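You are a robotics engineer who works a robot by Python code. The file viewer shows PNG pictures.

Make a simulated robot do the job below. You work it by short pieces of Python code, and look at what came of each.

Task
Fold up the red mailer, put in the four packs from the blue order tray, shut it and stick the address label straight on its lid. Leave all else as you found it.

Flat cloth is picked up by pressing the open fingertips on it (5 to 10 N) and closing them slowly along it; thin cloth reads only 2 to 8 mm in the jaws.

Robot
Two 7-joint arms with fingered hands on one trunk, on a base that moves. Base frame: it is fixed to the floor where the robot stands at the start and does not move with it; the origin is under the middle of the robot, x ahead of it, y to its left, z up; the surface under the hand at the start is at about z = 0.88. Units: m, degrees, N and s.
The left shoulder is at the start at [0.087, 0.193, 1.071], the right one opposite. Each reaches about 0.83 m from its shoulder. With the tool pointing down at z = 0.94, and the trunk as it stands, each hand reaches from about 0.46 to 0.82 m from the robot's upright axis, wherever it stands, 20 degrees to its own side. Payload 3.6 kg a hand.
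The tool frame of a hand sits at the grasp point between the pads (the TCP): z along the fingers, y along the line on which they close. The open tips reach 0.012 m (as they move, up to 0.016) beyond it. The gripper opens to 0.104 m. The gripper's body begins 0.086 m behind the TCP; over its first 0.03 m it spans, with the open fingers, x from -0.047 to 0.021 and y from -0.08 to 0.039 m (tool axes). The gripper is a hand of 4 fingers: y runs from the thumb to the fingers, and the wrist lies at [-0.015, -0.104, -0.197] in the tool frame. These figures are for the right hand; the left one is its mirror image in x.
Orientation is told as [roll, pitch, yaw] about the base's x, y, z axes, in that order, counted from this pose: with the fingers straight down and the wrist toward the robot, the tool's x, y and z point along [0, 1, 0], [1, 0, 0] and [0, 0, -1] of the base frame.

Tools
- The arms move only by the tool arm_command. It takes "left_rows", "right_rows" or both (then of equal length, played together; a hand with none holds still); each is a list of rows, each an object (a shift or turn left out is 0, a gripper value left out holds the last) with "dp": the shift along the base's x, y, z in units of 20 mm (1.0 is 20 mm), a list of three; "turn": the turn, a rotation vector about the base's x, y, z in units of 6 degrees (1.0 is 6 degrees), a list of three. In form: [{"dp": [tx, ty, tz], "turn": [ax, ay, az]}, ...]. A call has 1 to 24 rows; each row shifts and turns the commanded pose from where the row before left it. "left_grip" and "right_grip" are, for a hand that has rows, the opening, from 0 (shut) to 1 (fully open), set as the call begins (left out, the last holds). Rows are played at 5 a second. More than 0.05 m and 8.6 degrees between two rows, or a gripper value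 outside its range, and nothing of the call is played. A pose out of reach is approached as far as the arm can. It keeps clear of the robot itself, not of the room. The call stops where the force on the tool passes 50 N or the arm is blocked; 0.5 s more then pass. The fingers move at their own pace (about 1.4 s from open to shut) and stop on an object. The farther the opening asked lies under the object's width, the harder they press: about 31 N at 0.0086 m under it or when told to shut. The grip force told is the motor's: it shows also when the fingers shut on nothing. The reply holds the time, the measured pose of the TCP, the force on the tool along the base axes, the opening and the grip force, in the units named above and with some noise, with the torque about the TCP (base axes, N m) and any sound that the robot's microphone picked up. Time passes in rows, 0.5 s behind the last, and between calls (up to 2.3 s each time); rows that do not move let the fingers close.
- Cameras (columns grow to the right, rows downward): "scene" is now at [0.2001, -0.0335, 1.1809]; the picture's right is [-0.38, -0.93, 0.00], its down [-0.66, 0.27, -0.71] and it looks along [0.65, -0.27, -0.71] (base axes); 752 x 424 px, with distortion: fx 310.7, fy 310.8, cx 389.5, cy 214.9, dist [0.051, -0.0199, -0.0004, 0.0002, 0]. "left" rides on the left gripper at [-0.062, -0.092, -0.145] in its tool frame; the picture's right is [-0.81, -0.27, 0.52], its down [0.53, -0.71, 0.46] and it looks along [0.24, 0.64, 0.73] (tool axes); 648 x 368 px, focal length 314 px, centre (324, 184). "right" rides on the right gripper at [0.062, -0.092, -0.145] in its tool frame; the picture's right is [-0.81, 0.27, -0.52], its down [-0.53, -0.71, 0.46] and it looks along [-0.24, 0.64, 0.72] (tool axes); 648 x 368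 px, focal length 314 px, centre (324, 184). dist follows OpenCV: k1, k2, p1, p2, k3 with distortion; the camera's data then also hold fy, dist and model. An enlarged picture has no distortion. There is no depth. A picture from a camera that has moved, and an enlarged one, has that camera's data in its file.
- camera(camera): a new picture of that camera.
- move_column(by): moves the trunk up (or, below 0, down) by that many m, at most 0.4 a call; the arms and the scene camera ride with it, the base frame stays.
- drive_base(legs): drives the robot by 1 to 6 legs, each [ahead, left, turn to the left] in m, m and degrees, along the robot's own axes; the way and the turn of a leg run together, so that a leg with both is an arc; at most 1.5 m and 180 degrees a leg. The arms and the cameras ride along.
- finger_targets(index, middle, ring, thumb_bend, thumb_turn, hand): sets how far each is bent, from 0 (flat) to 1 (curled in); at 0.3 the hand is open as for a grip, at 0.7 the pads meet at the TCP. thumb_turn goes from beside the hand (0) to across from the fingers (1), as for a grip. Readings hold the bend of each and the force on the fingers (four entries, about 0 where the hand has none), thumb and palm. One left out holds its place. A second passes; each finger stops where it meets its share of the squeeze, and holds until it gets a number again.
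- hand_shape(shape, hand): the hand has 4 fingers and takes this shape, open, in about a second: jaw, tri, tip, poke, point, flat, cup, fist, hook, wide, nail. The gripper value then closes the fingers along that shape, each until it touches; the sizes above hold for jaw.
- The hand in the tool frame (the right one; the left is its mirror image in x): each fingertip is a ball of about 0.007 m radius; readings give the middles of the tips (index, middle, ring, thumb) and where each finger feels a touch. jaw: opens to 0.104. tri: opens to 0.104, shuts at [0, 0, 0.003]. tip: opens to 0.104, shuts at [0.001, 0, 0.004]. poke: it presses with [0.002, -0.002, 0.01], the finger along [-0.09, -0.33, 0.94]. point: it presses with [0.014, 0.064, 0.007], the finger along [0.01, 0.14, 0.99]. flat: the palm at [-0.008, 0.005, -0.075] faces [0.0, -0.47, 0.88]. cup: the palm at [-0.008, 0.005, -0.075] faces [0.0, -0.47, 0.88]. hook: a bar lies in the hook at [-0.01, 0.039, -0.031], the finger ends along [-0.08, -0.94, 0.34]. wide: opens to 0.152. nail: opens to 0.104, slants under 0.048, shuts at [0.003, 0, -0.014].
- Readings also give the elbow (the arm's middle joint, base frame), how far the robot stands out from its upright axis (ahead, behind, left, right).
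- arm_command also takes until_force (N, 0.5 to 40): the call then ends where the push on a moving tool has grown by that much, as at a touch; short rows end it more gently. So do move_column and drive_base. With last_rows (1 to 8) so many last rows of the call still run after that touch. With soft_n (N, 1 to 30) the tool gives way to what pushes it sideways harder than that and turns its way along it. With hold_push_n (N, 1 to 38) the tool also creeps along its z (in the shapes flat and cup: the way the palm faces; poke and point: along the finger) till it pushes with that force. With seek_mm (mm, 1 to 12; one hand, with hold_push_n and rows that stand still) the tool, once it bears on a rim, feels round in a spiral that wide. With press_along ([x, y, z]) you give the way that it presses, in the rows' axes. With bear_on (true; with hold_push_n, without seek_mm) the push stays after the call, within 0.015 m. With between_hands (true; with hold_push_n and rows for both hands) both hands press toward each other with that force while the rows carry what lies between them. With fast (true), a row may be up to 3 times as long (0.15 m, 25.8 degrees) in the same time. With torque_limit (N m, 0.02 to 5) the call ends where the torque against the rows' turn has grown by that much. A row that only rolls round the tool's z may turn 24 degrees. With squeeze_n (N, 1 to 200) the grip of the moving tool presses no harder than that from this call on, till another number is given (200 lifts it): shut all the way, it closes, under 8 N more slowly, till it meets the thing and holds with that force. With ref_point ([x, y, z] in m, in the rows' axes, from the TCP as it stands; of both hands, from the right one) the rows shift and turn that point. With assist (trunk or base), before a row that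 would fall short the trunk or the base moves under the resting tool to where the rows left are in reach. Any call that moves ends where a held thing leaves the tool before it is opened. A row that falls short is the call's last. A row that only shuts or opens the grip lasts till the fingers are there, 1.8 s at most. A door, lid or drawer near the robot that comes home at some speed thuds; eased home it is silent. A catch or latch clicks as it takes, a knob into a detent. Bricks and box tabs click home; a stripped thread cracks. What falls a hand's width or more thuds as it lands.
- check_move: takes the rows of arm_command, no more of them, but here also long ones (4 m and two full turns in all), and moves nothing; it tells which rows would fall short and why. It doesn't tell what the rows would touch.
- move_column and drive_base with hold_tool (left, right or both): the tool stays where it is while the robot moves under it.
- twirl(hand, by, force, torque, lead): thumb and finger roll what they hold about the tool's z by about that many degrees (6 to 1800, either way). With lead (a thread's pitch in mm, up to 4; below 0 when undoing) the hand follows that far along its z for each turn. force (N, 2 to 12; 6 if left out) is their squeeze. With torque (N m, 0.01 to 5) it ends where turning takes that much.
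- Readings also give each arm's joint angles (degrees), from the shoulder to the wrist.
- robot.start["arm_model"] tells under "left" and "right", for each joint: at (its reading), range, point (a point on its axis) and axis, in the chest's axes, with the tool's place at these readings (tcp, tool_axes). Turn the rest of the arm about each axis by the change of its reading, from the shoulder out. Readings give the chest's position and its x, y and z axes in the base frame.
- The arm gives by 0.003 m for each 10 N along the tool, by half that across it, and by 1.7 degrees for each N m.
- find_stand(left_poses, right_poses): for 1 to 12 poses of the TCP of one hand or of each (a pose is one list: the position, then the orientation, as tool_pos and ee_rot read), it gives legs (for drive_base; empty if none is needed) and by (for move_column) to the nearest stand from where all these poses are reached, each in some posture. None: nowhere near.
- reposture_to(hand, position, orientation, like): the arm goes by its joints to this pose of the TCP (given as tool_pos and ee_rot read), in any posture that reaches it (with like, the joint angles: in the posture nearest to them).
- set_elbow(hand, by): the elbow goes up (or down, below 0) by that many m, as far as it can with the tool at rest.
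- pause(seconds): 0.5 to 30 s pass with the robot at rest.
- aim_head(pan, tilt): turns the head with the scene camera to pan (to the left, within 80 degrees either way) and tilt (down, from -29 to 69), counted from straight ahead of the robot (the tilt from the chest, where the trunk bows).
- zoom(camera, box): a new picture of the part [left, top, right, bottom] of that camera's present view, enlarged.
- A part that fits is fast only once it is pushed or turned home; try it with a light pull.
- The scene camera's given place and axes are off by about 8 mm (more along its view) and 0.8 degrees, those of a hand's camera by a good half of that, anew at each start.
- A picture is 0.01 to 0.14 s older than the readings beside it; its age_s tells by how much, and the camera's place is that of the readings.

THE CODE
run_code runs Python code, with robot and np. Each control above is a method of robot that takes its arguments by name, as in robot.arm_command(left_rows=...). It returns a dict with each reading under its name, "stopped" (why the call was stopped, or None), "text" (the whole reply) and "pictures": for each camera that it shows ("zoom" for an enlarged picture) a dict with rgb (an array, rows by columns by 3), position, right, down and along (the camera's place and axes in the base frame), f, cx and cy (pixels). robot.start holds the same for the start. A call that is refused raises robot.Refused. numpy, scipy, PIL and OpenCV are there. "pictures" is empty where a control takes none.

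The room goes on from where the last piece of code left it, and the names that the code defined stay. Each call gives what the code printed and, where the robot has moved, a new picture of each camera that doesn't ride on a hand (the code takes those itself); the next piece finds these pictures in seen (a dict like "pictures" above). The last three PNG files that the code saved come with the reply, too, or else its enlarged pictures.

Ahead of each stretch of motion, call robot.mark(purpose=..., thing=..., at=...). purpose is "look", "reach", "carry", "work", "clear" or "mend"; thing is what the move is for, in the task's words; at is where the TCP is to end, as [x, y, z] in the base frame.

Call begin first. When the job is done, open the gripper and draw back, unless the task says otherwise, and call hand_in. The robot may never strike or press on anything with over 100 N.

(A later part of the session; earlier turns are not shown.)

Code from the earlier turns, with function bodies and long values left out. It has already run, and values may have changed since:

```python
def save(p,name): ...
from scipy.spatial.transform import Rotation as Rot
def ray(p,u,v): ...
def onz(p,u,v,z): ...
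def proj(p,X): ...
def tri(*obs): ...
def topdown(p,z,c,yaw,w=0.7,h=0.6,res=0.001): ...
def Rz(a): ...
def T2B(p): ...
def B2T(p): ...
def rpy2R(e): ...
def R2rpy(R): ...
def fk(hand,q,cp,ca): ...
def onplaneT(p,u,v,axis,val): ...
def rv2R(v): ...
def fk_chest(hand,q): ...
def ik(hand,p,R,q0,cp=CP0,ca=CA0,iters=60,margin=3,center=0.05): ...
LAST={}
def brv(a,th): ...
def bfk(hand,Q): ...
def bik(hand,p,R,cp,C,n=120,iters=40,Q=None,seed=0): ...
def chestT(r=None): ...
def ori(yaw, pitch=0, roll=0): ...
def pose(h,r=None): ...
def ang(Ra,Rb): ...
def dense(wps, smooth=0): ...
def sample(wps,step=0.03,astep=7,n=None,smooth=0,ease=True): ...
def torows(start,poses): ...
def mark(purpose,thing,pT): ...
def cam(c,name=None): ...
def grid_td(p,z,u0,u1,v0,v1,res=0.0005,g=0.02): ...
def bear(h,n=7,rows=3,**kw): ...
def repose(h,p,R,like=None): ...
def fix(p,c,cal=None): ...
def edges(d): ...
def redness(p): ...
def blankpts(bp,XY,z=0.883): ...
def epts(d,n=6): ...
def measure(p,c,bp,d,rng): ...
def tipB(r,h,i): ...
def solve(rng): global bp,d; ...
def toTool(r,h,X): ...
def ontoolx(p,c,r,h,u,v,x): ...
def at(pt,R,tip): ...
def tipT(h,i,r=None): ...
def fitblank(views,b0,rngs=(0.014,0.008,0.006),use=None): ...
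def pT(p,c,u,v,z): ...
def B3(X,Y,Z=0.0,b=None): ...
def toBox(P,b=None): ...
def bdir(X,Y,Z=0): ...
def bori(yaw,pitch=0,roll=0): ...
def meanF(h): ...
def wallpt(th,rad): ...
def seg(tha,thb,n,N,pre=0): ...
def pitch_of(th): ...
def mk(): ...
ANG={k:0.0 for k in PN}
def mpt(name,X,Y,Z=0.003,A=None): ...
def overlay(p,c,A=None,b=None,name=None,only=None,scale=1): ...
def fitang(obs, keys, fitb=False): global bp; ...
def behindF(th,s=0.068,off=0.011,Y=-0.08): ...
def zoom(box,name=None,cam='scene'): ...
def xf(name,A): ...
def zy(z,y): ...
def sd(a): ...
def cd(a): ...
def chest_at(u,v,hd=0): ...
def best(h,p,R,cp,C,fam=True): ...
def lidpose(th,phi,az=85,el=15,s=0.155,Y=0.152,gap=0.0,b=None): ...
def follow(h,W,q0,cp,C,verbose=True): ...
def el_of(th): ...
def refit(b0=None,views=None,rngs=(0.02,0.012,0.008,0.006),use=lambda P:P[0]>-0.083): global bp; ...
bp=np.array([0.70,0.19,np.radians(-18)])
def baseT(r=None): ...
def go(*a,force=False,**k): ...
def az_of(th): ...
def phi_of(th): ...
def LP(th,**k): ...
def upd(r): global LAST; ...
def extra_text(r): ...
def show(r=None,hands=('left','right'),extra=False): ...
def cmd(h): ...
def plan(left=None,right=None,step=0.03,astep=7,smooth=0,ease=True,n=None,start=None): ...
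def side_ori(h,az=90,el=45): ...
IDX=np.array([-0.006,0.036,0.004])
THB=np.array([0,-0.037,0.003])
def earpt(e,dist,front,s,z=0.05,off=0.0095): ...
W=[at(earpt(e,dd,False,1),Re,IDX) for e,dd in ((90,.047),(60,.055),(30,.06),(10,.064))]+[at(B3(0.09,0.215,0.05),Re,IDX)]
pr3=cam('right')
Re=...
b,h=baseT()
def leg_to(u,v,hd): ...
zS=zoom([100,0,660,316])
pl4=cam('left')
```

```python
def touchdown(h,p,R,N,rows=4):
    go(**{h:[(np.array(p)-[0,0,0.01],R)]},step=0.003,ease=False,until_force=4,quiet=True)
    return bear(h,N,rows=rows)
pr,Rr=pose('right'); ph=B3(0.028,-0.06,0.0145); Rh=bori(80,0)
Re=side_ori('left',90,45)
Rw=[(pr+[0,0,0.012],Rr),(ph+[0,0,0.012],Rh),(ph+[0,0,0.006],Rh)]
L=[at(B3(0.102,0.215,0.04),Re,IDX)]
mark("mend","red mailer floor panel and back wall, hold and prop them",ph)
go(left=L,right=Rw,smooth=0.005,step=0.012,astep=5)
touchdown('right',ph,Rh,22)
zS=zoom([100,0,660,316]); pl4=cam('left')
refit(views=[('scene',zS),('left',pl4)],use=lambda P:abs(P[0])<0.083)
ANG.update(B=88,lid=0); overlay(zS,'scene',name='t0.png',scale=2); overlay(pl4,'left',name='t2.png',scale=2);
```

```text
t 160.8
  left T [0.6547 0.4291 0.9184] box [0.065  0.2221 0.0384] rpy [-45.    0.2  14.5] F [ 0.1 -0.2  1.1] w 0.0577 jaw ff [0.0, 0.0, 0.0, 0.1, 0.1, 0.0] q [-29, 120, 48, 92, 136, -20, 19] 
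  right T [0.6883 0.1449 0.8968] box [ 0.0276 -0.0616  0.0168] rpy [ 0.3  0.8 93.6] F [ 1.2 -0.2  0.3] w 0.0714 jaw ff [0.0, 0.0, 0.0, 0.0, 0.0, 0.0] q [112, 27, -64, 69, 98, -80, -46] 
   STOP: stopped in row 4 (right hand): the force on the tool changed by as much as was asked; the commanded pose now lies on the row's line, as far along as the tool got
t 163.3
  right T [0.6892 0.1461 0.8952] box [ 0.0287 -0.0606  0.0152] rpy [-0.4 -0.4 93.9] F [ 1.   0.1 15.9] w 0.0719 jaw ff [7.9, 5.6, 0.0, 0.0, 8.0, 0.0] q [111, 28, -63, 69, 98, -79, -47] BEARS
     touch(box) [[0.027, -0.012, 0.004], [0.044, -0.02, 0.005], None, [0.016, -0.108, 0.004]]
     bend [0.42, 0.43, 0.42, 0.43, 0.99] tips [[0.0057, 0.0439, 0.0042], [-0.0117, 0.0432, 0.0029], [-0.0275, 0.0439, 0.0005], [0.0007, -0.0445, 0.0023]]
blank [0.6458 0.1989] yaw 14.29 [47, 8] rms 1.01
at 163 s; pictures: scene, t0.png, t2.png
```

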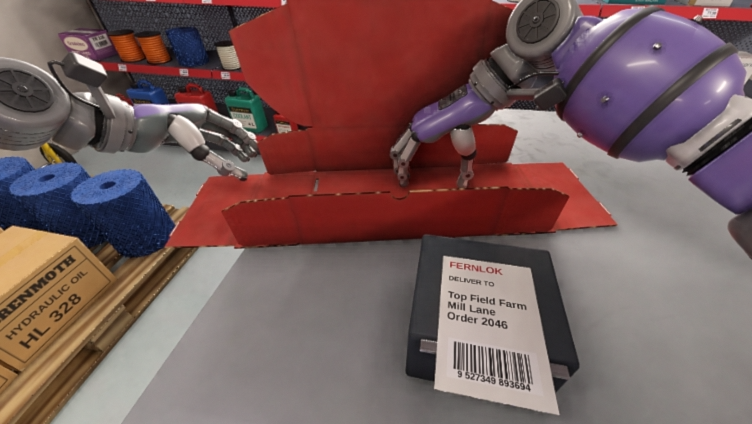

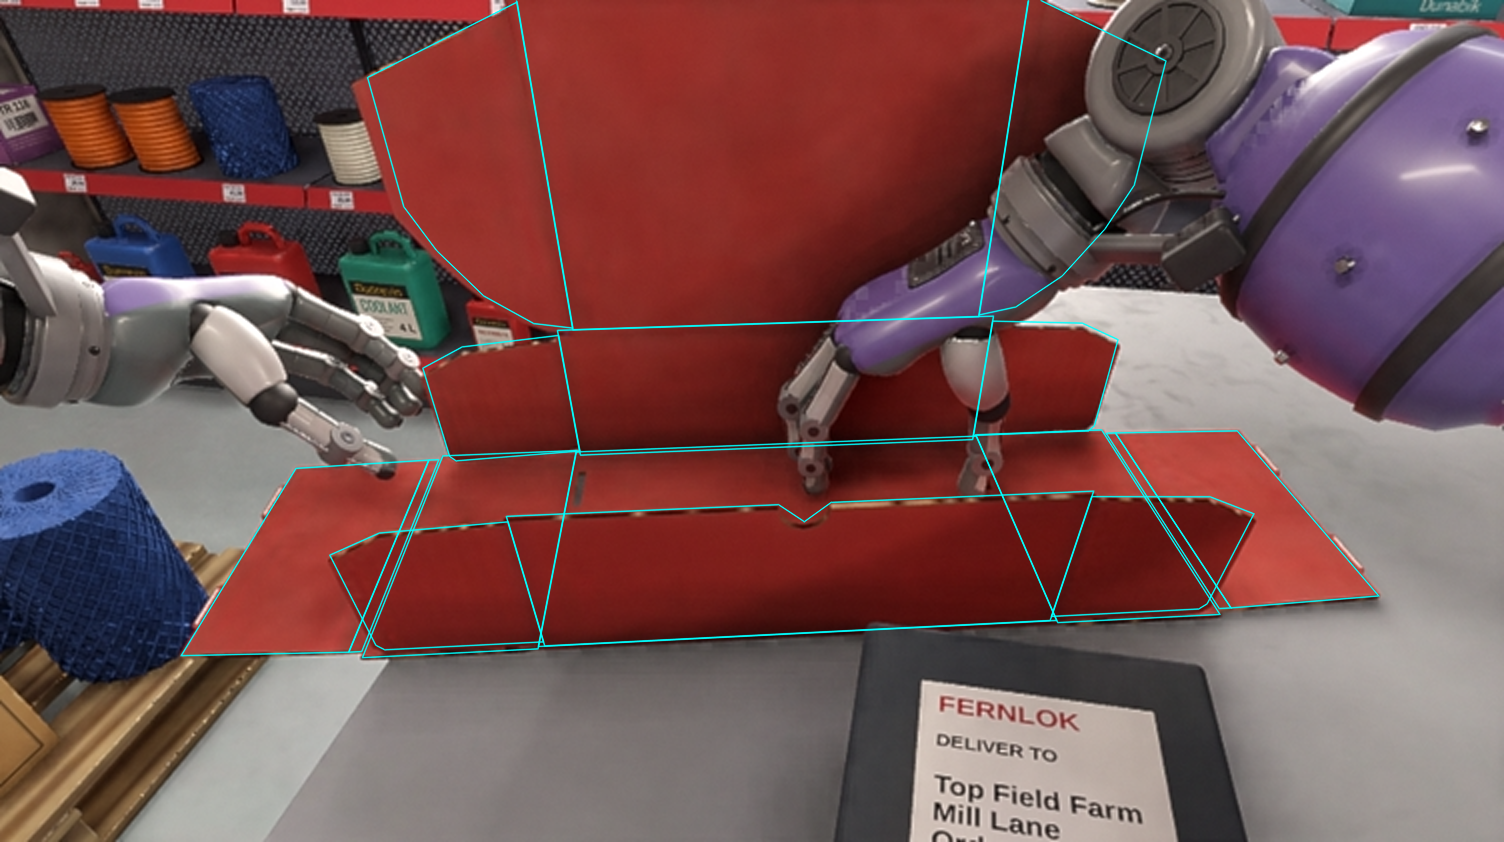

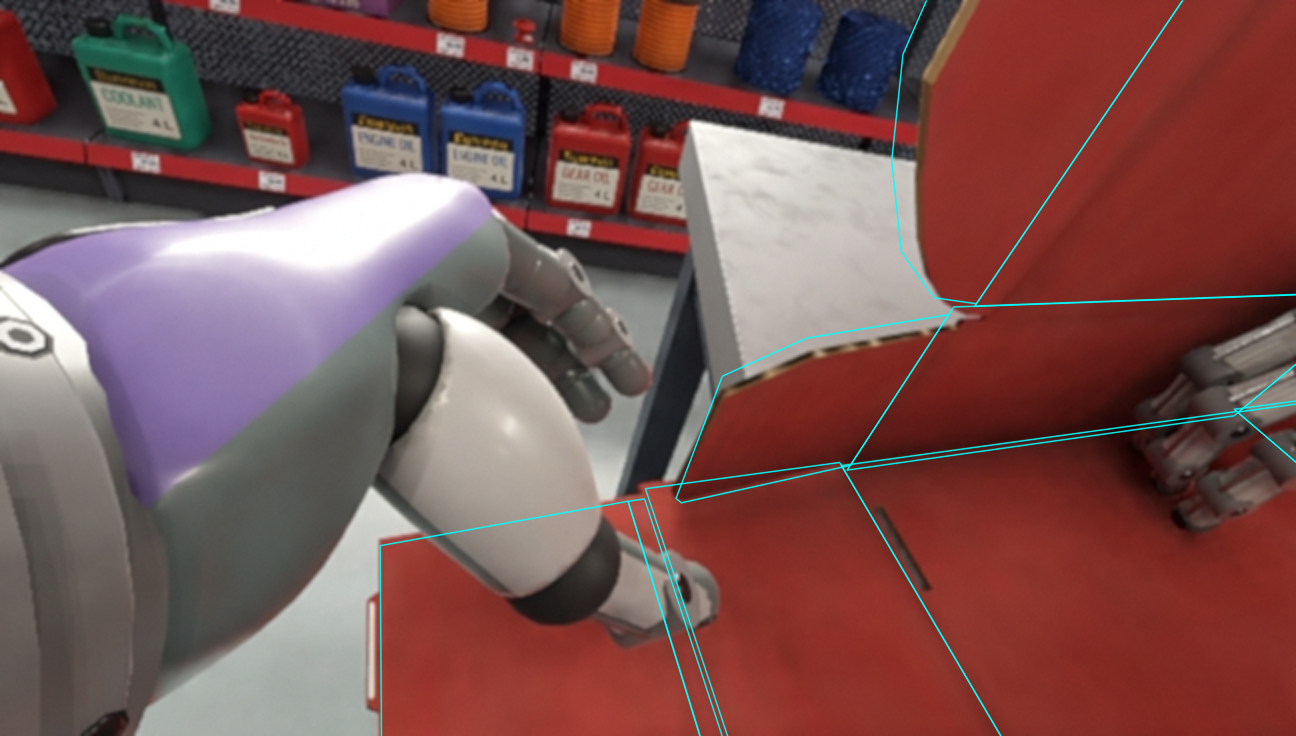

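```python
ax=T2B(bdir(0.2,0.98))
rows=[{'turn':(ax*2/6).tolist()}]*3
r=upd(robot.arm_command(right_rows=rows,ref_point=[0,0,-0.011],hold_push_n=24,bear_on=True)); show(hands=['right'])
Re=side_ori('left',90,45)
W=[at(B3(0.101,0.187,0.04),Re,IDX)]+[at(earpt(e,dd,False,1,z=0.04),Re,IDX) for e,dd in ((0,.062),(15,.062),(30,.062),(45,.06))]
mark("work","red mailer back-left corner flap, fold it in",W[-1][0])
go(left=W,step=0.012,still=2)
pl4=cam('left'); ANG.update(B=87,eBL=43); overlay(pl4,'left',name='t2.png',scale=2); zS=zoom([160,60,480,240]); overlay(zS,'scene',name='t0.png',scale=2);
```

```text
t 164.5
  right T [0.6902 0.145  0.8947] box [ 0.0297 -0.0632  0.0147] rpy [ 5.  -0.9 94.3] F [ 0.1 -0.8 26.2] w 0.0763 jaw ff [0.1, 16.8, 0.0, 0.1, 9.0, 0.2] q [112, 24, -62, 61, 101, -84, -49] BEARS
     touch(box) [None, [0.051, -0.024, 0.002], None, [0.026, -0.112, 0.002]]
t 167.8
  left T [0.612  0.3746 0.9177] box [0.0107 0.1786 0.0377] rpy [-44.8   0.1  14.4] F [ 0.7  0.9 -0.3] w 0.0578 jaw ff [0.8, 0.1, 0.1, 0.0, 0.0, 0.0] q [-12, 124, 27, 109, 129, -5, 34] 
     touch(box) [[0.041, 0.168, 0.039], None, None, None]
at 168 s; pictures: scene, t2.png, t0.png
```

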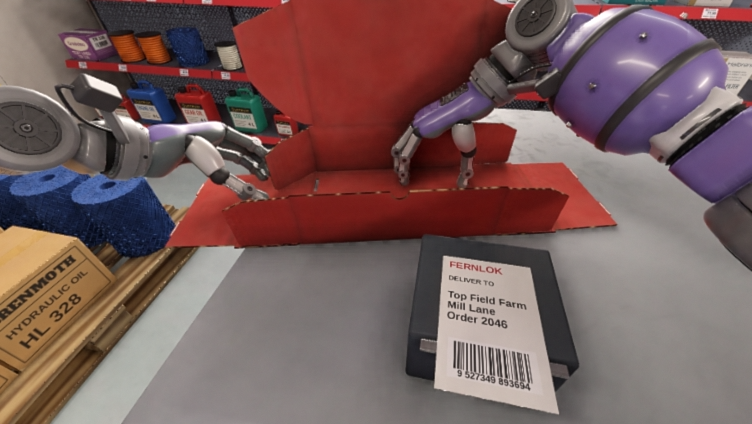

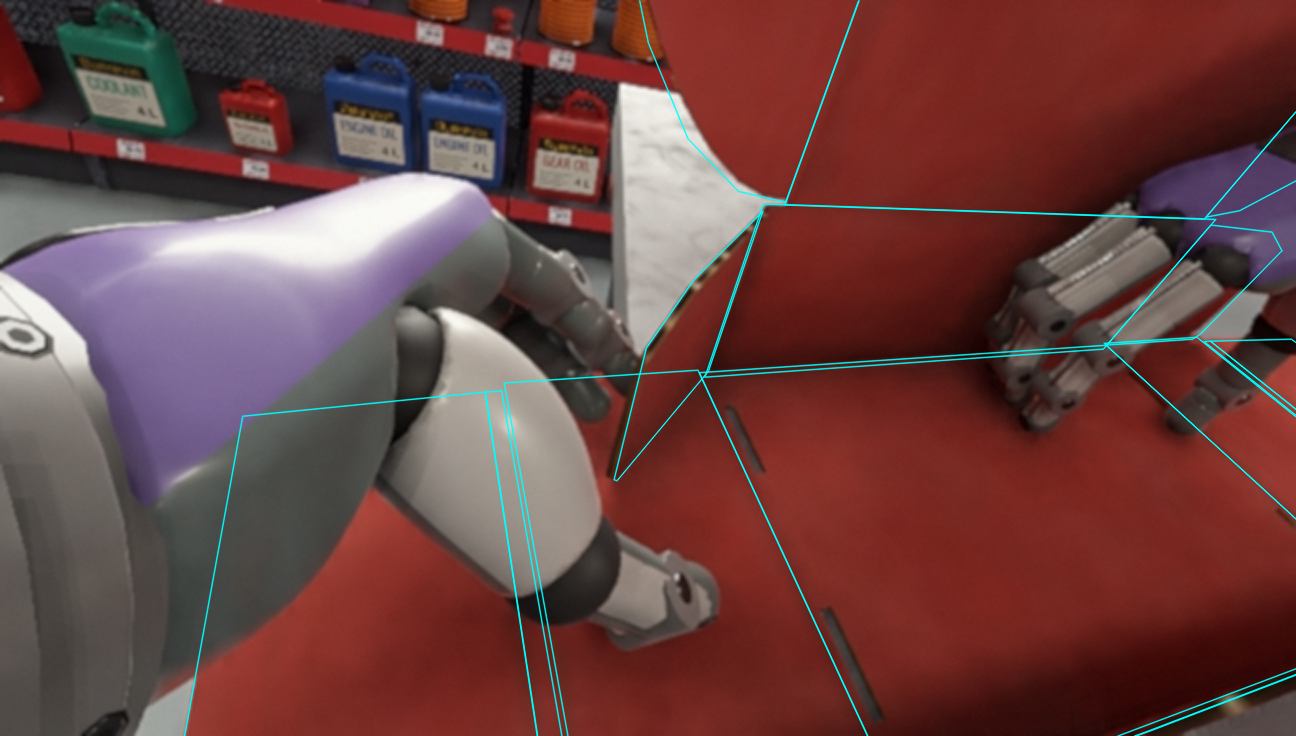

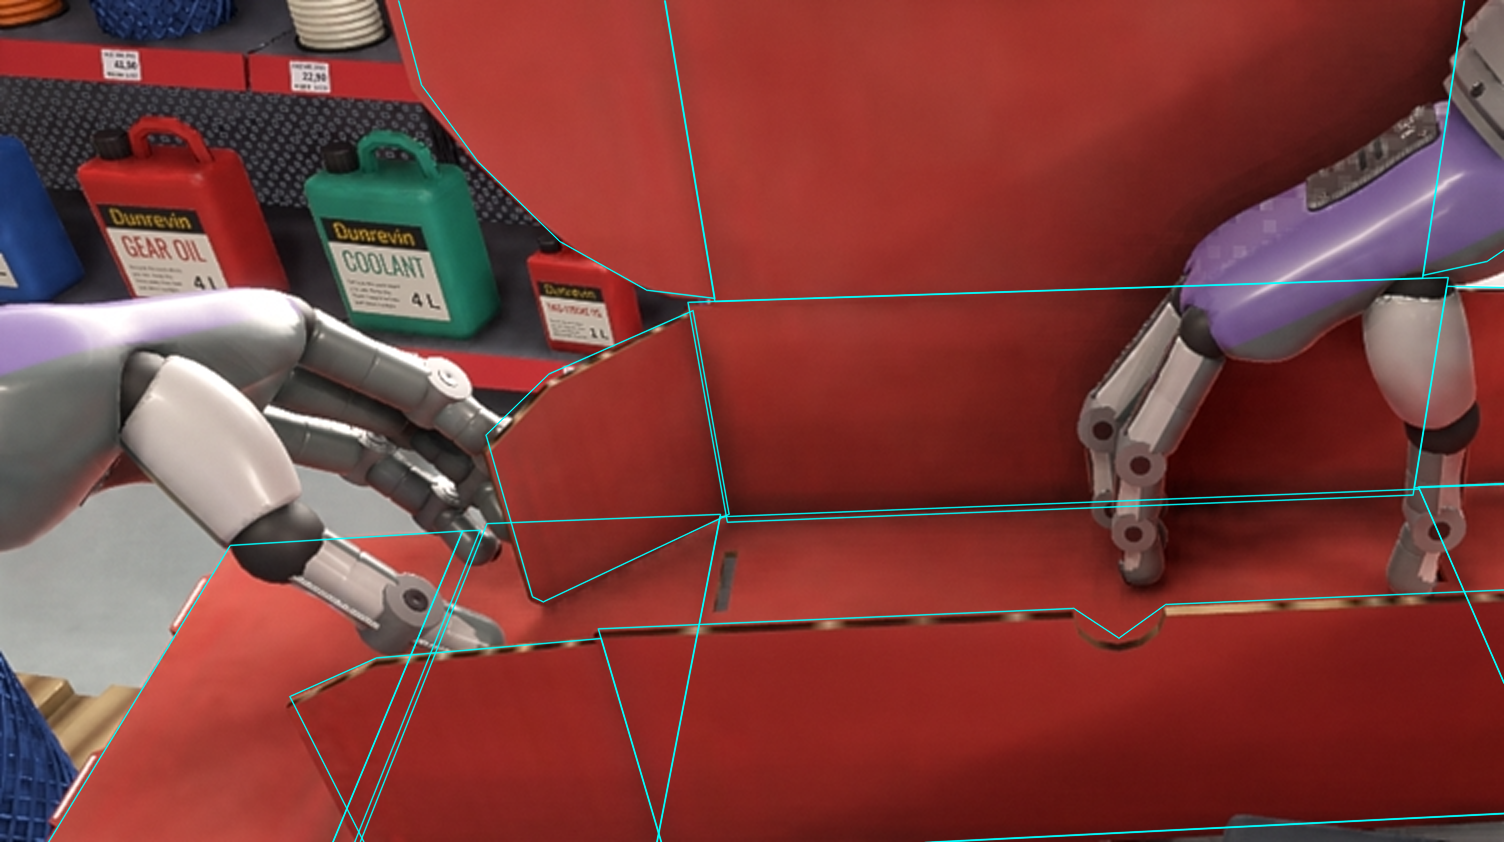

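```python
W=[at(earpt(e,dd,False,1,z=0.04),side_ori('left',90,el),IDX) for e,dd,el in ((60,.056,52),(75,.051,59),(90,.048,66),(103,.047,72),(115,.047,75))]
mark("work","red mailer back-left corner flap, fold it in",W[-1][0])
go(left=W,step=0.012,astep=5)
Re=side_ori('left',90,75)
W=[at(B3(0.033,0.17,0.04),Re,IDX),at(B3(-0.045,0.228,0.035),Re,THB),at(B3(-0.101,0.228,0.022),Re,THB),at(B3(-0.101,0.19,0.017),Re,THB)]
mark("reach","red mailer front-left corner flap",W[-1][0])
go(left=W,step=0.02,smooth=0.01)
pl4=cam('left'); ANG.update(B=87,eBL=72); overlay(pl4,'left',name='t2.png',scale=2); zS=zoom([160,100,480,280]); overlay(zS,'scene',name='t0.png',scale=2);
```

```text
t 171.1
  left T [0.6143 0.3143 0.9233] box [-0.0021  0.1196  0.0433] rpy [-15.   -0.2  14.4] F [ 0.   0.8 -0.6] w 0.0582 jaw ff [1.0, 0.0, 0.0, 0.0, 0.0, 0.0] q [-26, 134, 60, 114, 69, -51, 87] 
     touch(box) [[0.043, 0.109, 0.057], None, None, None]
t 173.8
  left T [0.5342 0.3679 0.901 ] box [-0.0664  0.1913  0.021 ] rpy [-14.9   0.1  13.9] F [ 0.  -0.1  0. ] w 0.0584 jaw ff [0.0, 0.1, 0.0, 0.0, 0.0, 0.1] q [-22, 114, 55, 130, 64, -53, 83]
at 174 s; pictures: scene, t2.png, t0.png
```

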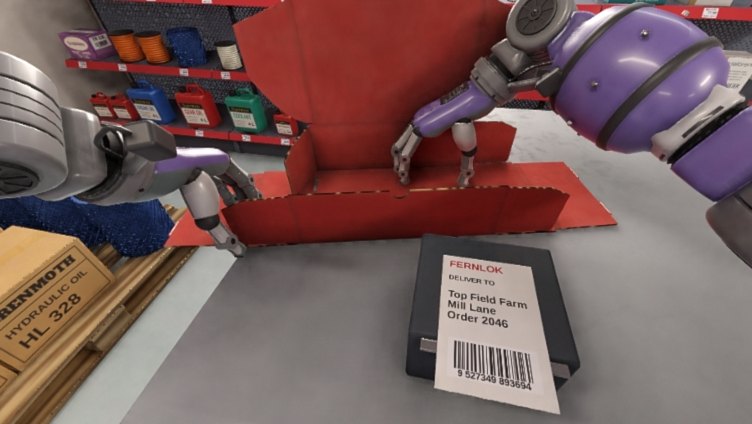

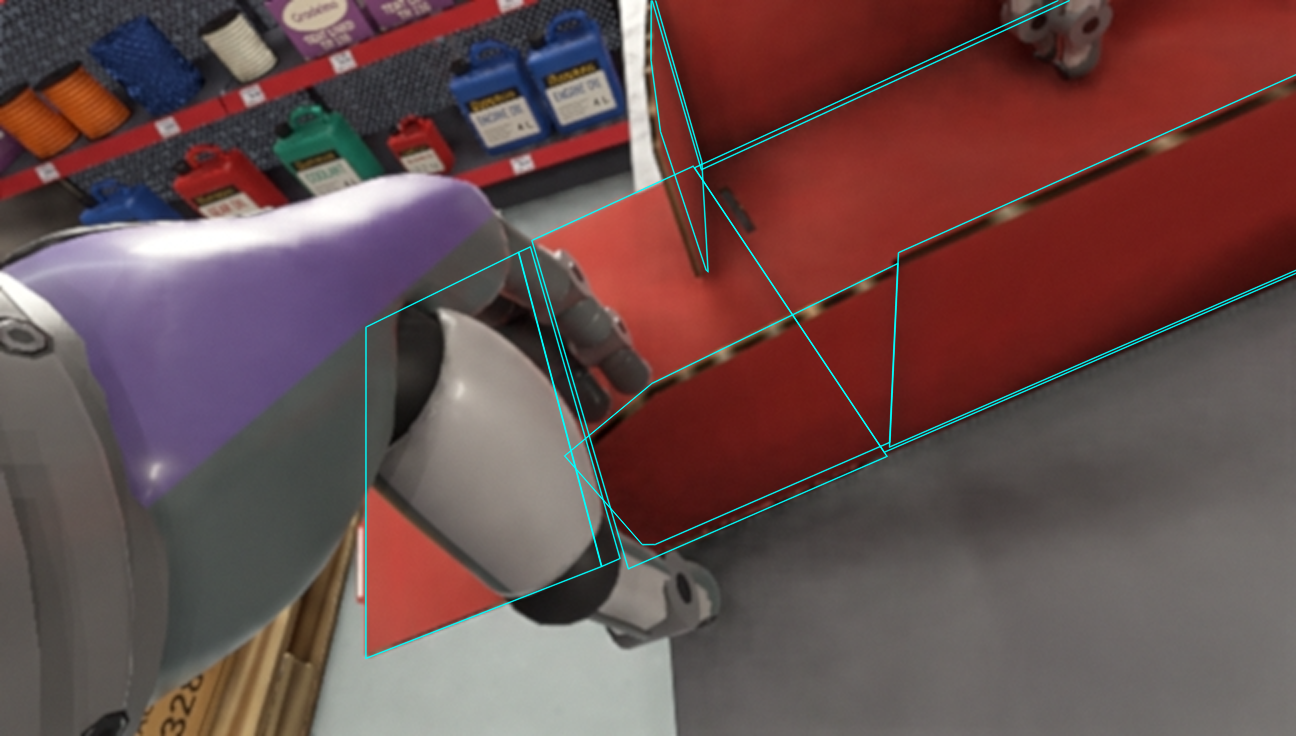

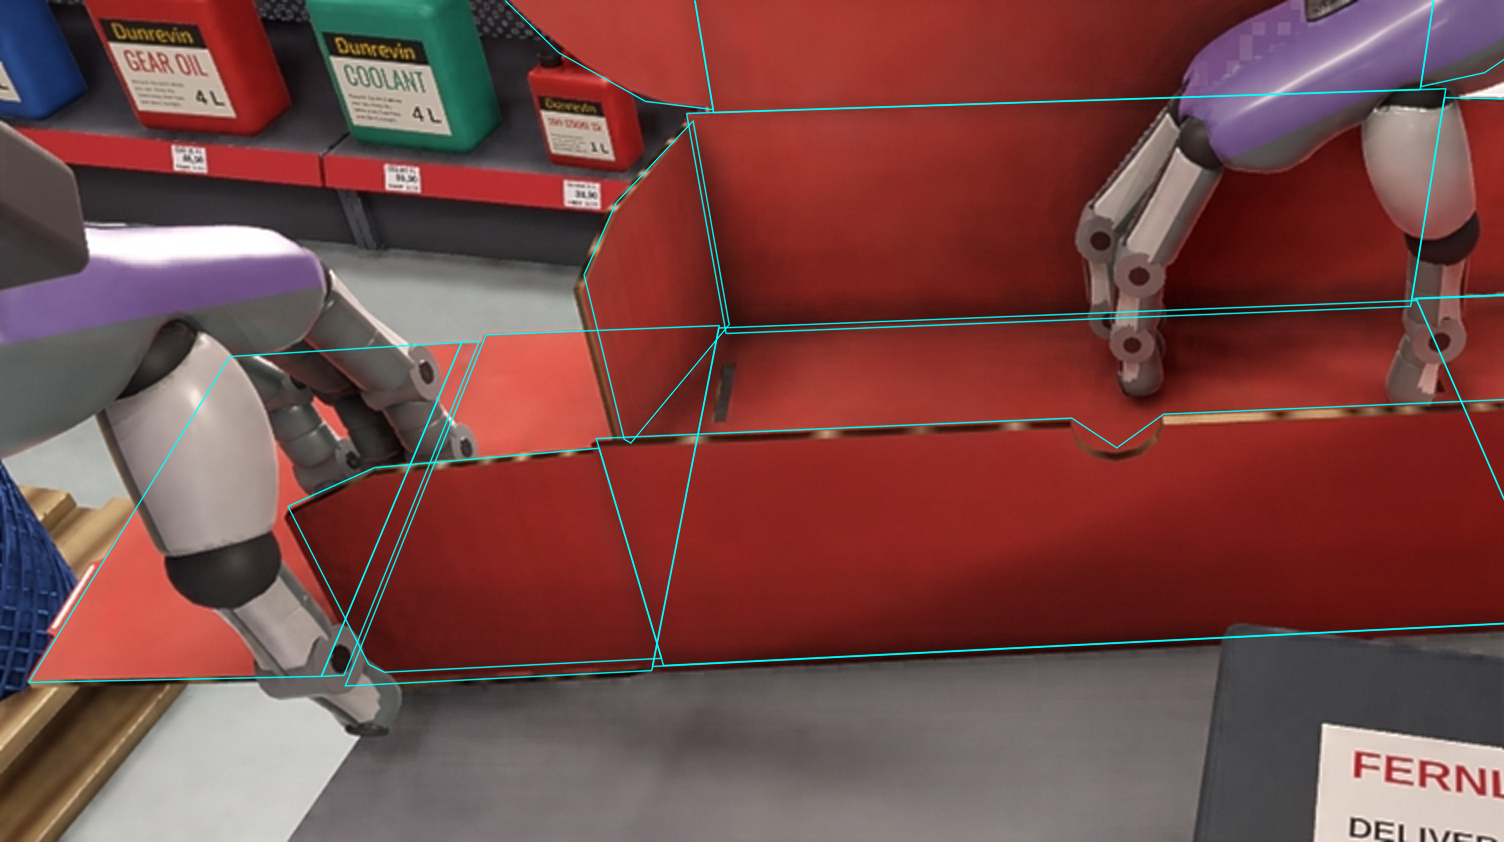

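```python
W=[at(earpt(e,0.063,True,1,z=0.0165),Re,THB) for e in (0,15,30,45)]
mark("work","red mailer front-left corner flap, fold it in",W[-1][0])
go(left=W,step=0.011,still=2)
pl4=cam('left'); ANG.update(eFL=44); overlay(pl4,'left',name='t2.png',scale=2)
```

```text
t 176.1
  left T [0.5988 0.3664 0.8998] box [-0.0041  0.1739  0.0198] rpy [-15.4   0.1  14.4] F [-1.1 -0.   1.3] w 0.044 jaw ff [0.0, 0.1, 0.6, 0.0, 0.8, 0.1] q [-28, 124, 57, 116, 67, -48, 80] 
     touch(box) [None, None, [0.018, 0.202, 0.004], [-0.031, 0.168, 0.018]]
at 176 s; pictures: scene, t2.png
```

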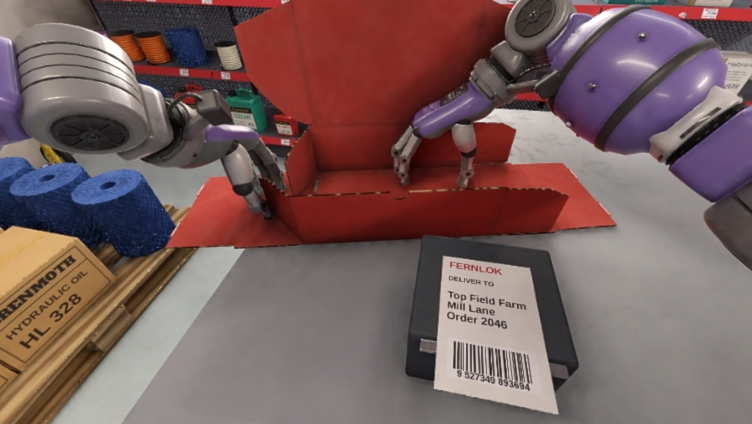

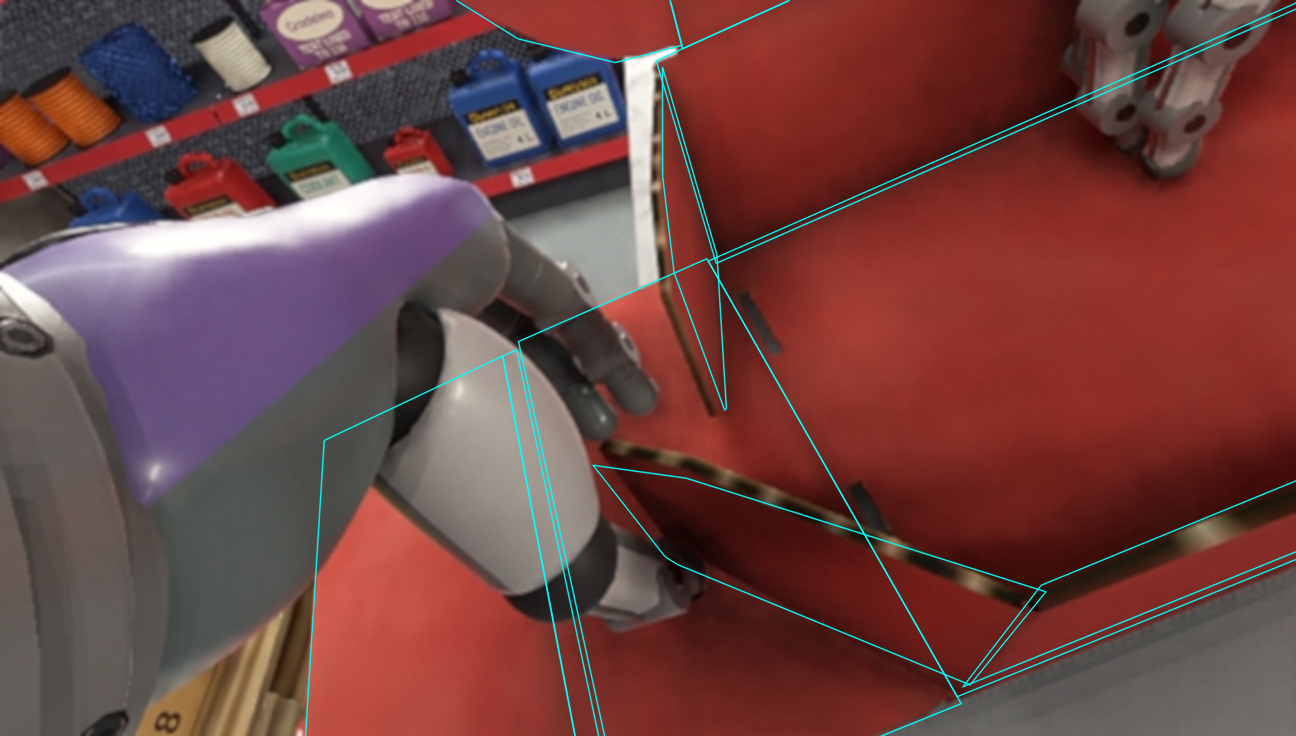

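```python
W=[at(B3(-0.037,0.165,0.024),Re,THB),at(B3(-0.036,0.089,0.024),Re,THB)]
mark("work","red mailer left corner flaps, fold them past square",W[-1][0])
go(left=W,step=0.011,left_grip=0.58,still=1); show(hands=['left'],extra=True)
pl4=cam('left'); ANG.update(eFL=138,eBL=138); overlay(pl4,'left',name='t2.png',scale=2);  zS=zoom([160,100,480,280]); overlay(zS,'scene',name='t0.png',scale=2);
```

```text
t 178.6
  left T [0.624  0.2877 0.9043] box [0.0008 0.0914 0.0243] rpy [-15.    0.   14.5] F [0.1 1.4 1. ] w 0.0526 jaw ff [1.3, 0.0, 0.0, 0.1, 1.2, 0.0] q [-29, 139, 60, 113, 66, -51, 93] 
     touch(box) [[0.047, 0.083, 0.037], None, None, [-0.041, 0.087, 0.02]]
t 178.6
  left T [0.624  0.2877 0.9043] box [0.0008 0.0914 0.0243] rpy [-15.    0.   14.5] F [0.1 1.4 1. ] w 0.0526 jaw ff [1.3, 0.0, 0.0, 0.1, 1.2, 0.0] q [-29, 139, 60, 113, 66, -51, 93] 
     touch(box) [[0.047, 0.083, 0.037], None, None, [-0.041, 0.087, 0.02]]
     bend [0.49, 0.48, 0.47, 0.5, 1.0] tips [[-0.0058, 0.0345, 0.0041], [0.0115, 0.0361, 0.0035], [0.0281, 0.0377, -0.0007], [0.0006, -0.0333, 0.0025]]
at 179 s; pictures: scene, t2.png, t0.png
```

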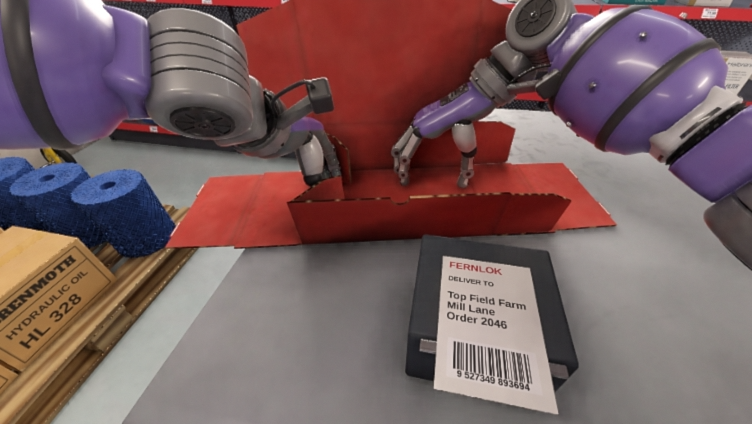

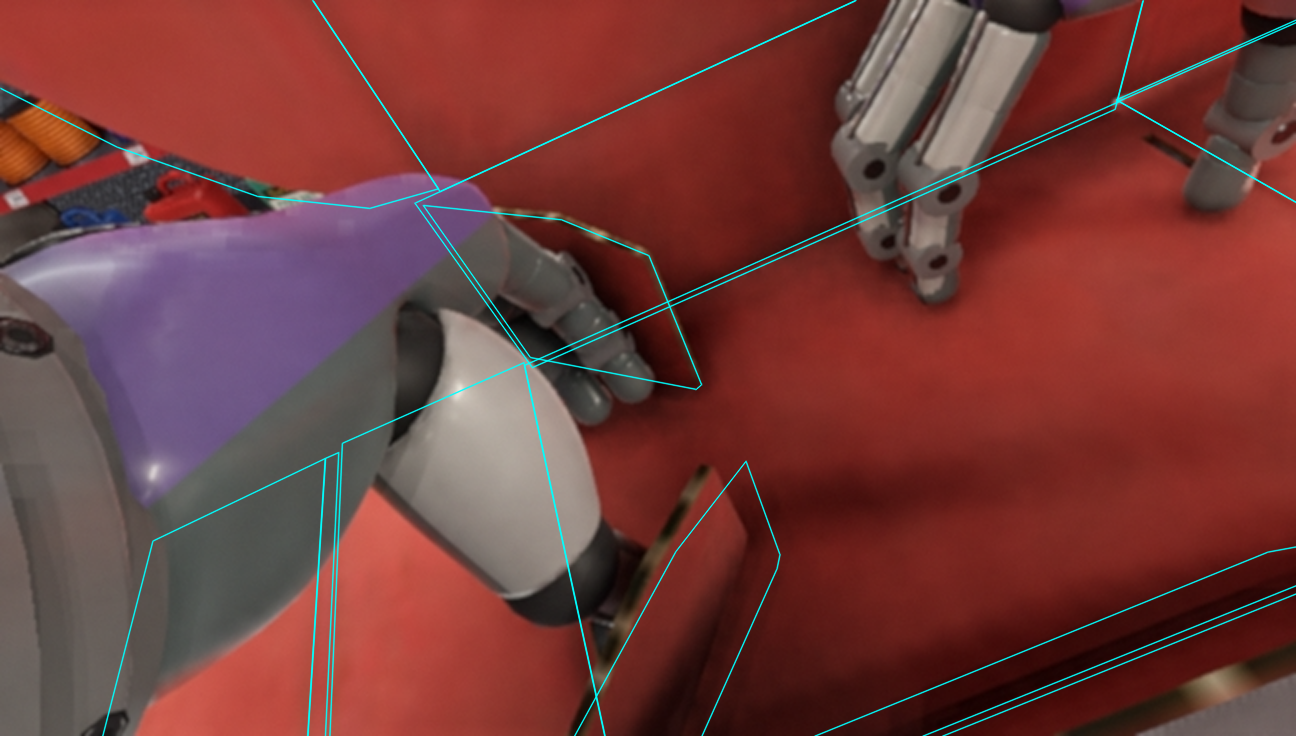

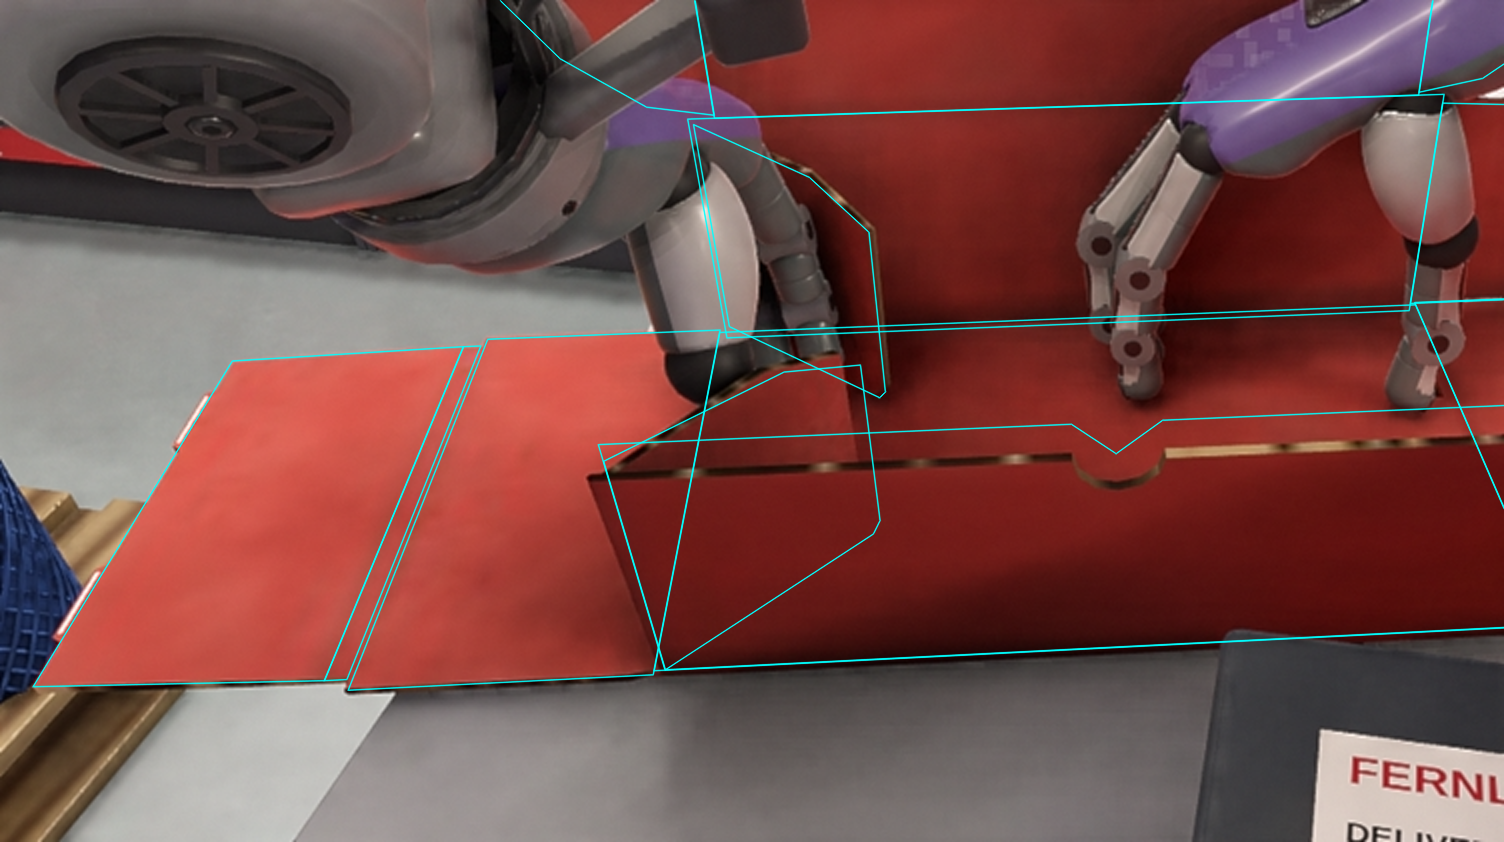

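```python
def side_state(beta,alpha=None):
    # returns hinge2 (Y,z) for inner panel direction beta, outer wall angle alpha
    al=min(beta,90) if alpha is None else alpha
    h1=np.array([0.1255,0.0015])+0.083*np.array([cd(al),sd(al)]); m=(al+beta)/2
    return h1+0.006*np.array([cd(m),sd(m)])
def roll_pose(h,beta,dist,pitch,half,yaw=90,X=0.0,alpha=None,off=0.009):
    s=1 if h=='left' else -1
    c=side_state(beta,alpha)+dist*np.array([cd(beta),sd(beta)])+off*np.array([sd(beta),-cd(beta)])
    R=bori(-s*yaw,pitch); tip=np.array([s*0.011,half,0.004])
    return at(B3(X,s*c[0],c[1]),R,tip)
cp,C=chestT()
for yaw in (90,70,55):
  for pit in (-60,-50,-40):
    p,R=roll_pose('left',0,0.06,pit,0.052,yaw,off=0.035)
    print(yaw,pit,p.round(3),best('left',p,R,cp,C))
for beta,dist,pit,half in ((45,.06,-55,.052),(90,.06,-45,.052),(135,.06,-40,.052),(180,.06,-35,.045),(225,.06,-7,.032),(270,.06,0,.012)):
    p,R=roll_pose('left',beta,dist,pit,half); print(beta,toBox(p).round(3),toBox(p+R@[0,-half,0.003]).round(3),best('left',p,R,cp,C))
```

```text
90 -60 [0.56  0.491 0.803] --
90 -50 [0.558 0.498 0.809] --
90 -40 [0.557 0.503 0.816]  7 [119 47 -137 38 -157 -96 -124] el1.03 / 20 [108 51 -104 38 0 94 64] el1.01
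70 -60 [0.552 0.483 0.803] 20 [105 60 -119 60 -143 -81 -136] el1.01 / 35 [100 61 -110 60 30 79 45] el1.00
70 -50 [0.548 0.489 0.809] 18 [-48 124 21 68 -130 -79 -142] el1.07 / 48 [79 67 -69 68 0 67 64] el0.98
70 -40 [0.545 0.494 0.816] 23 [-36 121 17 75 -140 -67 -137] el1.10 / 54 [82 71 -67 75 -11 60 74] el1.00
55 -60 [0.549 0.476 0.803] 24 [94 72 -103 81 -139 -60 -148] el1.01 / 58 [73 72 -76 81 30 56 38] el0.99
55 -50 [0.543 0.48  0.809] 19 [111 76 -116 88 -145 -49 -142] el1.04 / 55 [87 78 -88 88 25 46 44] el1.02
55 -40 [0.539 0.484 0.816] 28 [-26 109 15 94 -135 -45 -144] el1.11 / 50 [91 81 -85 94 8 37 61] el1.04
45 [-0.011  0.27   0.06 ] [-0.011  0.298  0.016] 13 [-38 133 20 57 -134 -98 -125] el1.12 / 27 [114 59 -97 57 6 88 74] el1.04
90 [-0.011  0.174  0.117] [-0.011  0.209  0.078] 20 [94 52 -43 78 143 -74 -70] el0.99 / 47 [112 58 -74 78 -17 68 97] el1.04
135 [-0.011  0.13   0.108] [-0.011  0.167  0.073] 26 [98 49 -49 82 137 -68 -65] el1.00 / 54 [115 55 -77 82 -23 61 102] el1.05
180 [-0.011  0.1    0.075] [-0.011  0.136  0.047] 31 [99 47 -55 84 133 -64 -63] el1.00 / 56 [113 51 -77 84 -30 57 106] el1.04
225 [-0.011  0.103  0.051] [-0.011  0.135  0.044] 43 [116 43 -71 85 114 -71 -46] el1.05 / 41 [129 44 -91 85 -52 62 127] el1.10
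270 [-0.011  0.123  0.028] [-0.011  0.134  0.025] 39 [130 44 -94 85 122 -65 -50] el1.10 / 39 [120 43 -78 85 -67 72 133] el1.06
at 179 s; pictures: none, as the robot has not moved
```

```python
def slerp(Ra,Rb,f): return Rot.from_rotvec(Rot.from_matrix(Rb@Ra.T).as_rotvec()*f).as_matrix()@Ra
def jawtips(h,half):
    s=1 if h=='left' else -1
    return np.array([[-0.006*s,half,0.004],[0.011*s,half,0.004],[0.028*s,half+0.001,0.0],[0,-half,0.003]])
def push_pose(h,beta,R,half,dist=0.058,X=0.0,alpha=None,gap=0.0):
    # fingers' leading ball tangent to the inner panel's pushed face
    s=1 if h=='left' else -1; Rb=Rz(np.degrees(bp[2])).T@R
    n=np.array([0,s*sd(beta),-cd(beta)]); t=np.array([0,s*cd(beta),sd(beta)]); h2=side_state(beta,alpha)
    tips=jawtips(h,half)[:3]@Rb.T; rel=tips-tips[1]
    c=np.array([X,s*h2[0],h2[1]])+dist*t+n*(0.0088+gap-(rel@n).min())
    return B3(*(c-tips[1])),R
RA=Rz(np.degrees(bp[2]))@zy([cd(78)*cd(15),-sd(78)*cd(15),-sd(15)],[1,0,0.35]); RB=bori(-88,-40)
def oriA(beta): return slerp(RA,RB,np.clip((beta-10)/110,0,1))
half=0.052
pre=[at(B3(-0.036,0.17,0.03),Re,THB),(B3(0,0.27,0.05),slerp(Re,RA,0.4)),(push_pose('left',0,RA,half,dist=0.105,gap=0.0)[0]+[0,0,0.02],slerp(Re,RA,0.9)),push_pose('left',0,RA,half,dist=0.1,gap=0.012),push_pose('left',0,RA,half,gap=0.008)]
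WA=[push_pose('left',b,oriA(b),half) for b in (0,15,30,45,60,75,90,105,120,135,150,165,180)]
P=sample([pose('left')]+pre+WA,step=0.04,astep=10,ease=False)
qs=follow('left',P,LAST['left_joint angles'],cp,C)
for b in (0,30,60,90,120): 
    p,R=push_pose('left',b,oriA(b),half); print(b,[toBox(p+R@t).round(3).tolist() for t in jawtips('left',half)])
```

```text
[0.614 0.326 0.909] err 0.0mm 0.0 m15 [-28 132  59 114  67 -50  87] el [0.29 0.56 1.17] wr [0.5  0.36 1.1 ]
[0.605 0.364 0.913] err 0.0mm 0.0 m21 [-25 126  56 115  70 -48  79] el [0.26 0.58 1.16] wr [0.49 0.4  1.1 ]
[0.595 0.402 0.92 ] err 0.0mm 0.0 m28 [-24 114  53 116  72 -38  71] el [0.21 0.6  1.14] wr [0.46 0.47 1.09]
[0.585 0.44  0.926] err 0.0mm 0.0 m31 [-22 104  50 113  85 -27  53] el [0.16 0.62 1.11] wr [0.44 0.53 1.07]
[0.57  0.465 0.921] err 0.0mm 0.0 m33 [-24  96  48 111 109 -19  26] el [0.13 0.62 1.09] wr [0.41 0.57 1.04]
[0.55  0.475 0.901] err 0.2mm 0.1 m 3 [-37  91  53 109 161 -15 -27] el [0.11 0.62 1.07] wr [0.38 0.6  0.98]
[0.53  0.485 0.882] err 0.0mm 0.0 m14 [ 16  71   7 104 150 -27 -26] el [0.07 0.6  0.97] wr [0.36 0.62 0.93]
[0.518 0.489 0.855] err 0.0mm 0.0 m26 [ 20  52  12  98 138 -41 -24] el [0.07 0.55 0.88] wr [0.34 0.63 0.87]
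[0.524 0.465 0.84 ] err 0.0mm 0.0 m34 [ 23  42  13  97 130 -44 -22] el [0.08 0.52 0.84] wr [0.35 0.61 0.84]
[0.529 0.447 0.862] err 0.0mm 0.0 m41 [ 24  40  14 102 123 -43 -15] el [0.08 0.51 0.84] wr [0.36 0.59 0.86]
[0.529 0.448 0.897] err 0.0mm 0.0 m41 [ 29  40  17 103 120 -50 -13] el [0.1  0.52 0.84] wr [0.37 0.6  0.9 ]
[0.532 0.444 0.926] err 0.0mm 0.0 m43 [ 36  40  17 101 119 -58 -16] el [0.13 0.52 0.84] wr [0.39 0.61 0.93]
[0.539 0.432 0.952] err 0.0mm 0.0 m44 [ 44  40  15 100 117 -65 -19] el [0.16 0.52 0.85] wr [0.41 0.62 0.96]
[0.548 0.413 0.974] err 0.0mm 0.0 m45 [ 53  39  12  98 116 -70 -23] el [0.19 0.53 0.86] wr [0.44 0.61 0.99]
[0.56  0.389 0.989] err 0.0mm 0.0 m41 [ 61  38   6  97 114 -74 -27] el [0.23 0.52 0.87] wr [0.47 0.59 1.02]
[0.574 0.361 0.996] err 0.0mm 0.0 m38 [ 68  36   0  94 112 -77 -32] el [0.26 0.52 0.88] wr [0.5  0.57 1.04]
[0.584 0.349 0.997] err 0.0mm 0.0 m34 [ 75  35  -5  90 111 -81 -40] el [0.28 0.52 0.9 ] wr [0.52 0.55 1.06]
[0.594 0.34  0.996] err 0.0mm 0.0 m30 [ 81  34 -10  86 111 -85 -48] el [0.3  0.51 0.92] wr [0.55 0.54 1.07]
[0.603 0.316 0.981] err 0.0mm 0.0 m31 [ 82  32 -13  86 109 -84 -51] el [0.31 0.5  0.91] wr [0.56 0.52 1.07]
[0.608 0.298 0.947] err 0.0mm 0.0 m34 [ 78  31 -15  86 108 -81 -54] el [0.31 0.5  0.9 ] wr [0.56 0.5  1.03]
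0 [[-0.005, 0.267, -0.007], [-0.0, 0.272, -0.023], [0.005, 0.282, -0.036], [-0.1, 0.26, -0.05]]
30 [[-0.009, 0.258, 0.068], [0.0, 0.264, 0.055], [0.009, 0.274, 0.043], [-0.094, 0.27, 0.01]]
60 [[-0.013, 0.209, 0.129], [-0.0, 0.215, 0.12], [0.013, 0.224, 0.113], [-0.076, 0.25, 0.056]]
90 [[-0.016, 0.134, 0.153], [-0.0, 0.138, 0.148], [0.016, 0.144, 0.147], [-0.047, 0.199, 0.078]]
120 [[-0.017, 0.102, 0.145], [-0.0, 0.103, 0.145], [0.017, 0.105, 0.149], [-0.014, 0.183, 0.079]]
at 179 s; pictures: none, as the robot has not moved
```

```python
RA=Rz(np.degrees(bp[2]))@zy([cd(86)*cd(28),-sd(86)*cd(28),-sd(28)],[1,0,0.05])
pre=[at(B3(-0.036,0.17,0.03),Re,THB),(B3(-0.02,0.27,0.055),slerp(Re,RA,0.4)),(push_pose('left',0,RA,half,dist=0.108)[0]+[0,0,0.03],slerp(Re,RA,0.9)),push_pose('left',0,RA,half,dist=0.104,gap=0.016),push_pose('left',0,RA,half,gap=0.018)]
mark("clear","red mailer left corner flaps",pre[0][0])
go(left=pre[:1],step=0.022,quiet=True)
mark("reach","red mailer left side panel",pre[-1][0])
go(left=pre[1:],step=0.025,astep=6,smooth=0.008,left_grip=0.87); show(hands=['left'],extra=True)
pl4=cam('left'); ANG.update(eFL=85,eBL=90); overlay(pl4,'left',name='t2.png',scale=2);  zS=zoom([120,100,440,280]); overlay(zS,'scene',name='t0.png',scale=2);
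```

```text
t 183.9
  left T [0.5292 0.4478 0.8474] box [-0.0515  0.2699 -0.0326] rpy [-61.7  -4.1  15.7] F [ 0.9  0.6 -0.1] w 0.088 jaw ff [0.1, 0.1, 0.1, 0.1, 0.0, 0.1] q [31, 78, -17, 106, 148, -22, -14] 
t 183.9
  left T [0.5292 0.4478 0.8474] box [-0.0515  0.2699 -0.0326] rpy [-61.7  -4.1  15.7] F [ 0.9  0.6 -0.1] w 0.088 jaw ff [0.1, 0.1, 0.1, 0.1, 0.0, 0.1] q [31, 78, -17, 106, 148, -22, -14] 
     bend [0.35, 0.35, 0.35, 0.37, 0.98] tips [[-0.0053, 0.0525, 0.0033], [0.011, 0.0526, 0.0039], [0.0283, 0.0537, 0.0005], [-0.0002, -0.0527, 0.0028]]
at 184 s; pictures: scene, t2.png, t0.png
```

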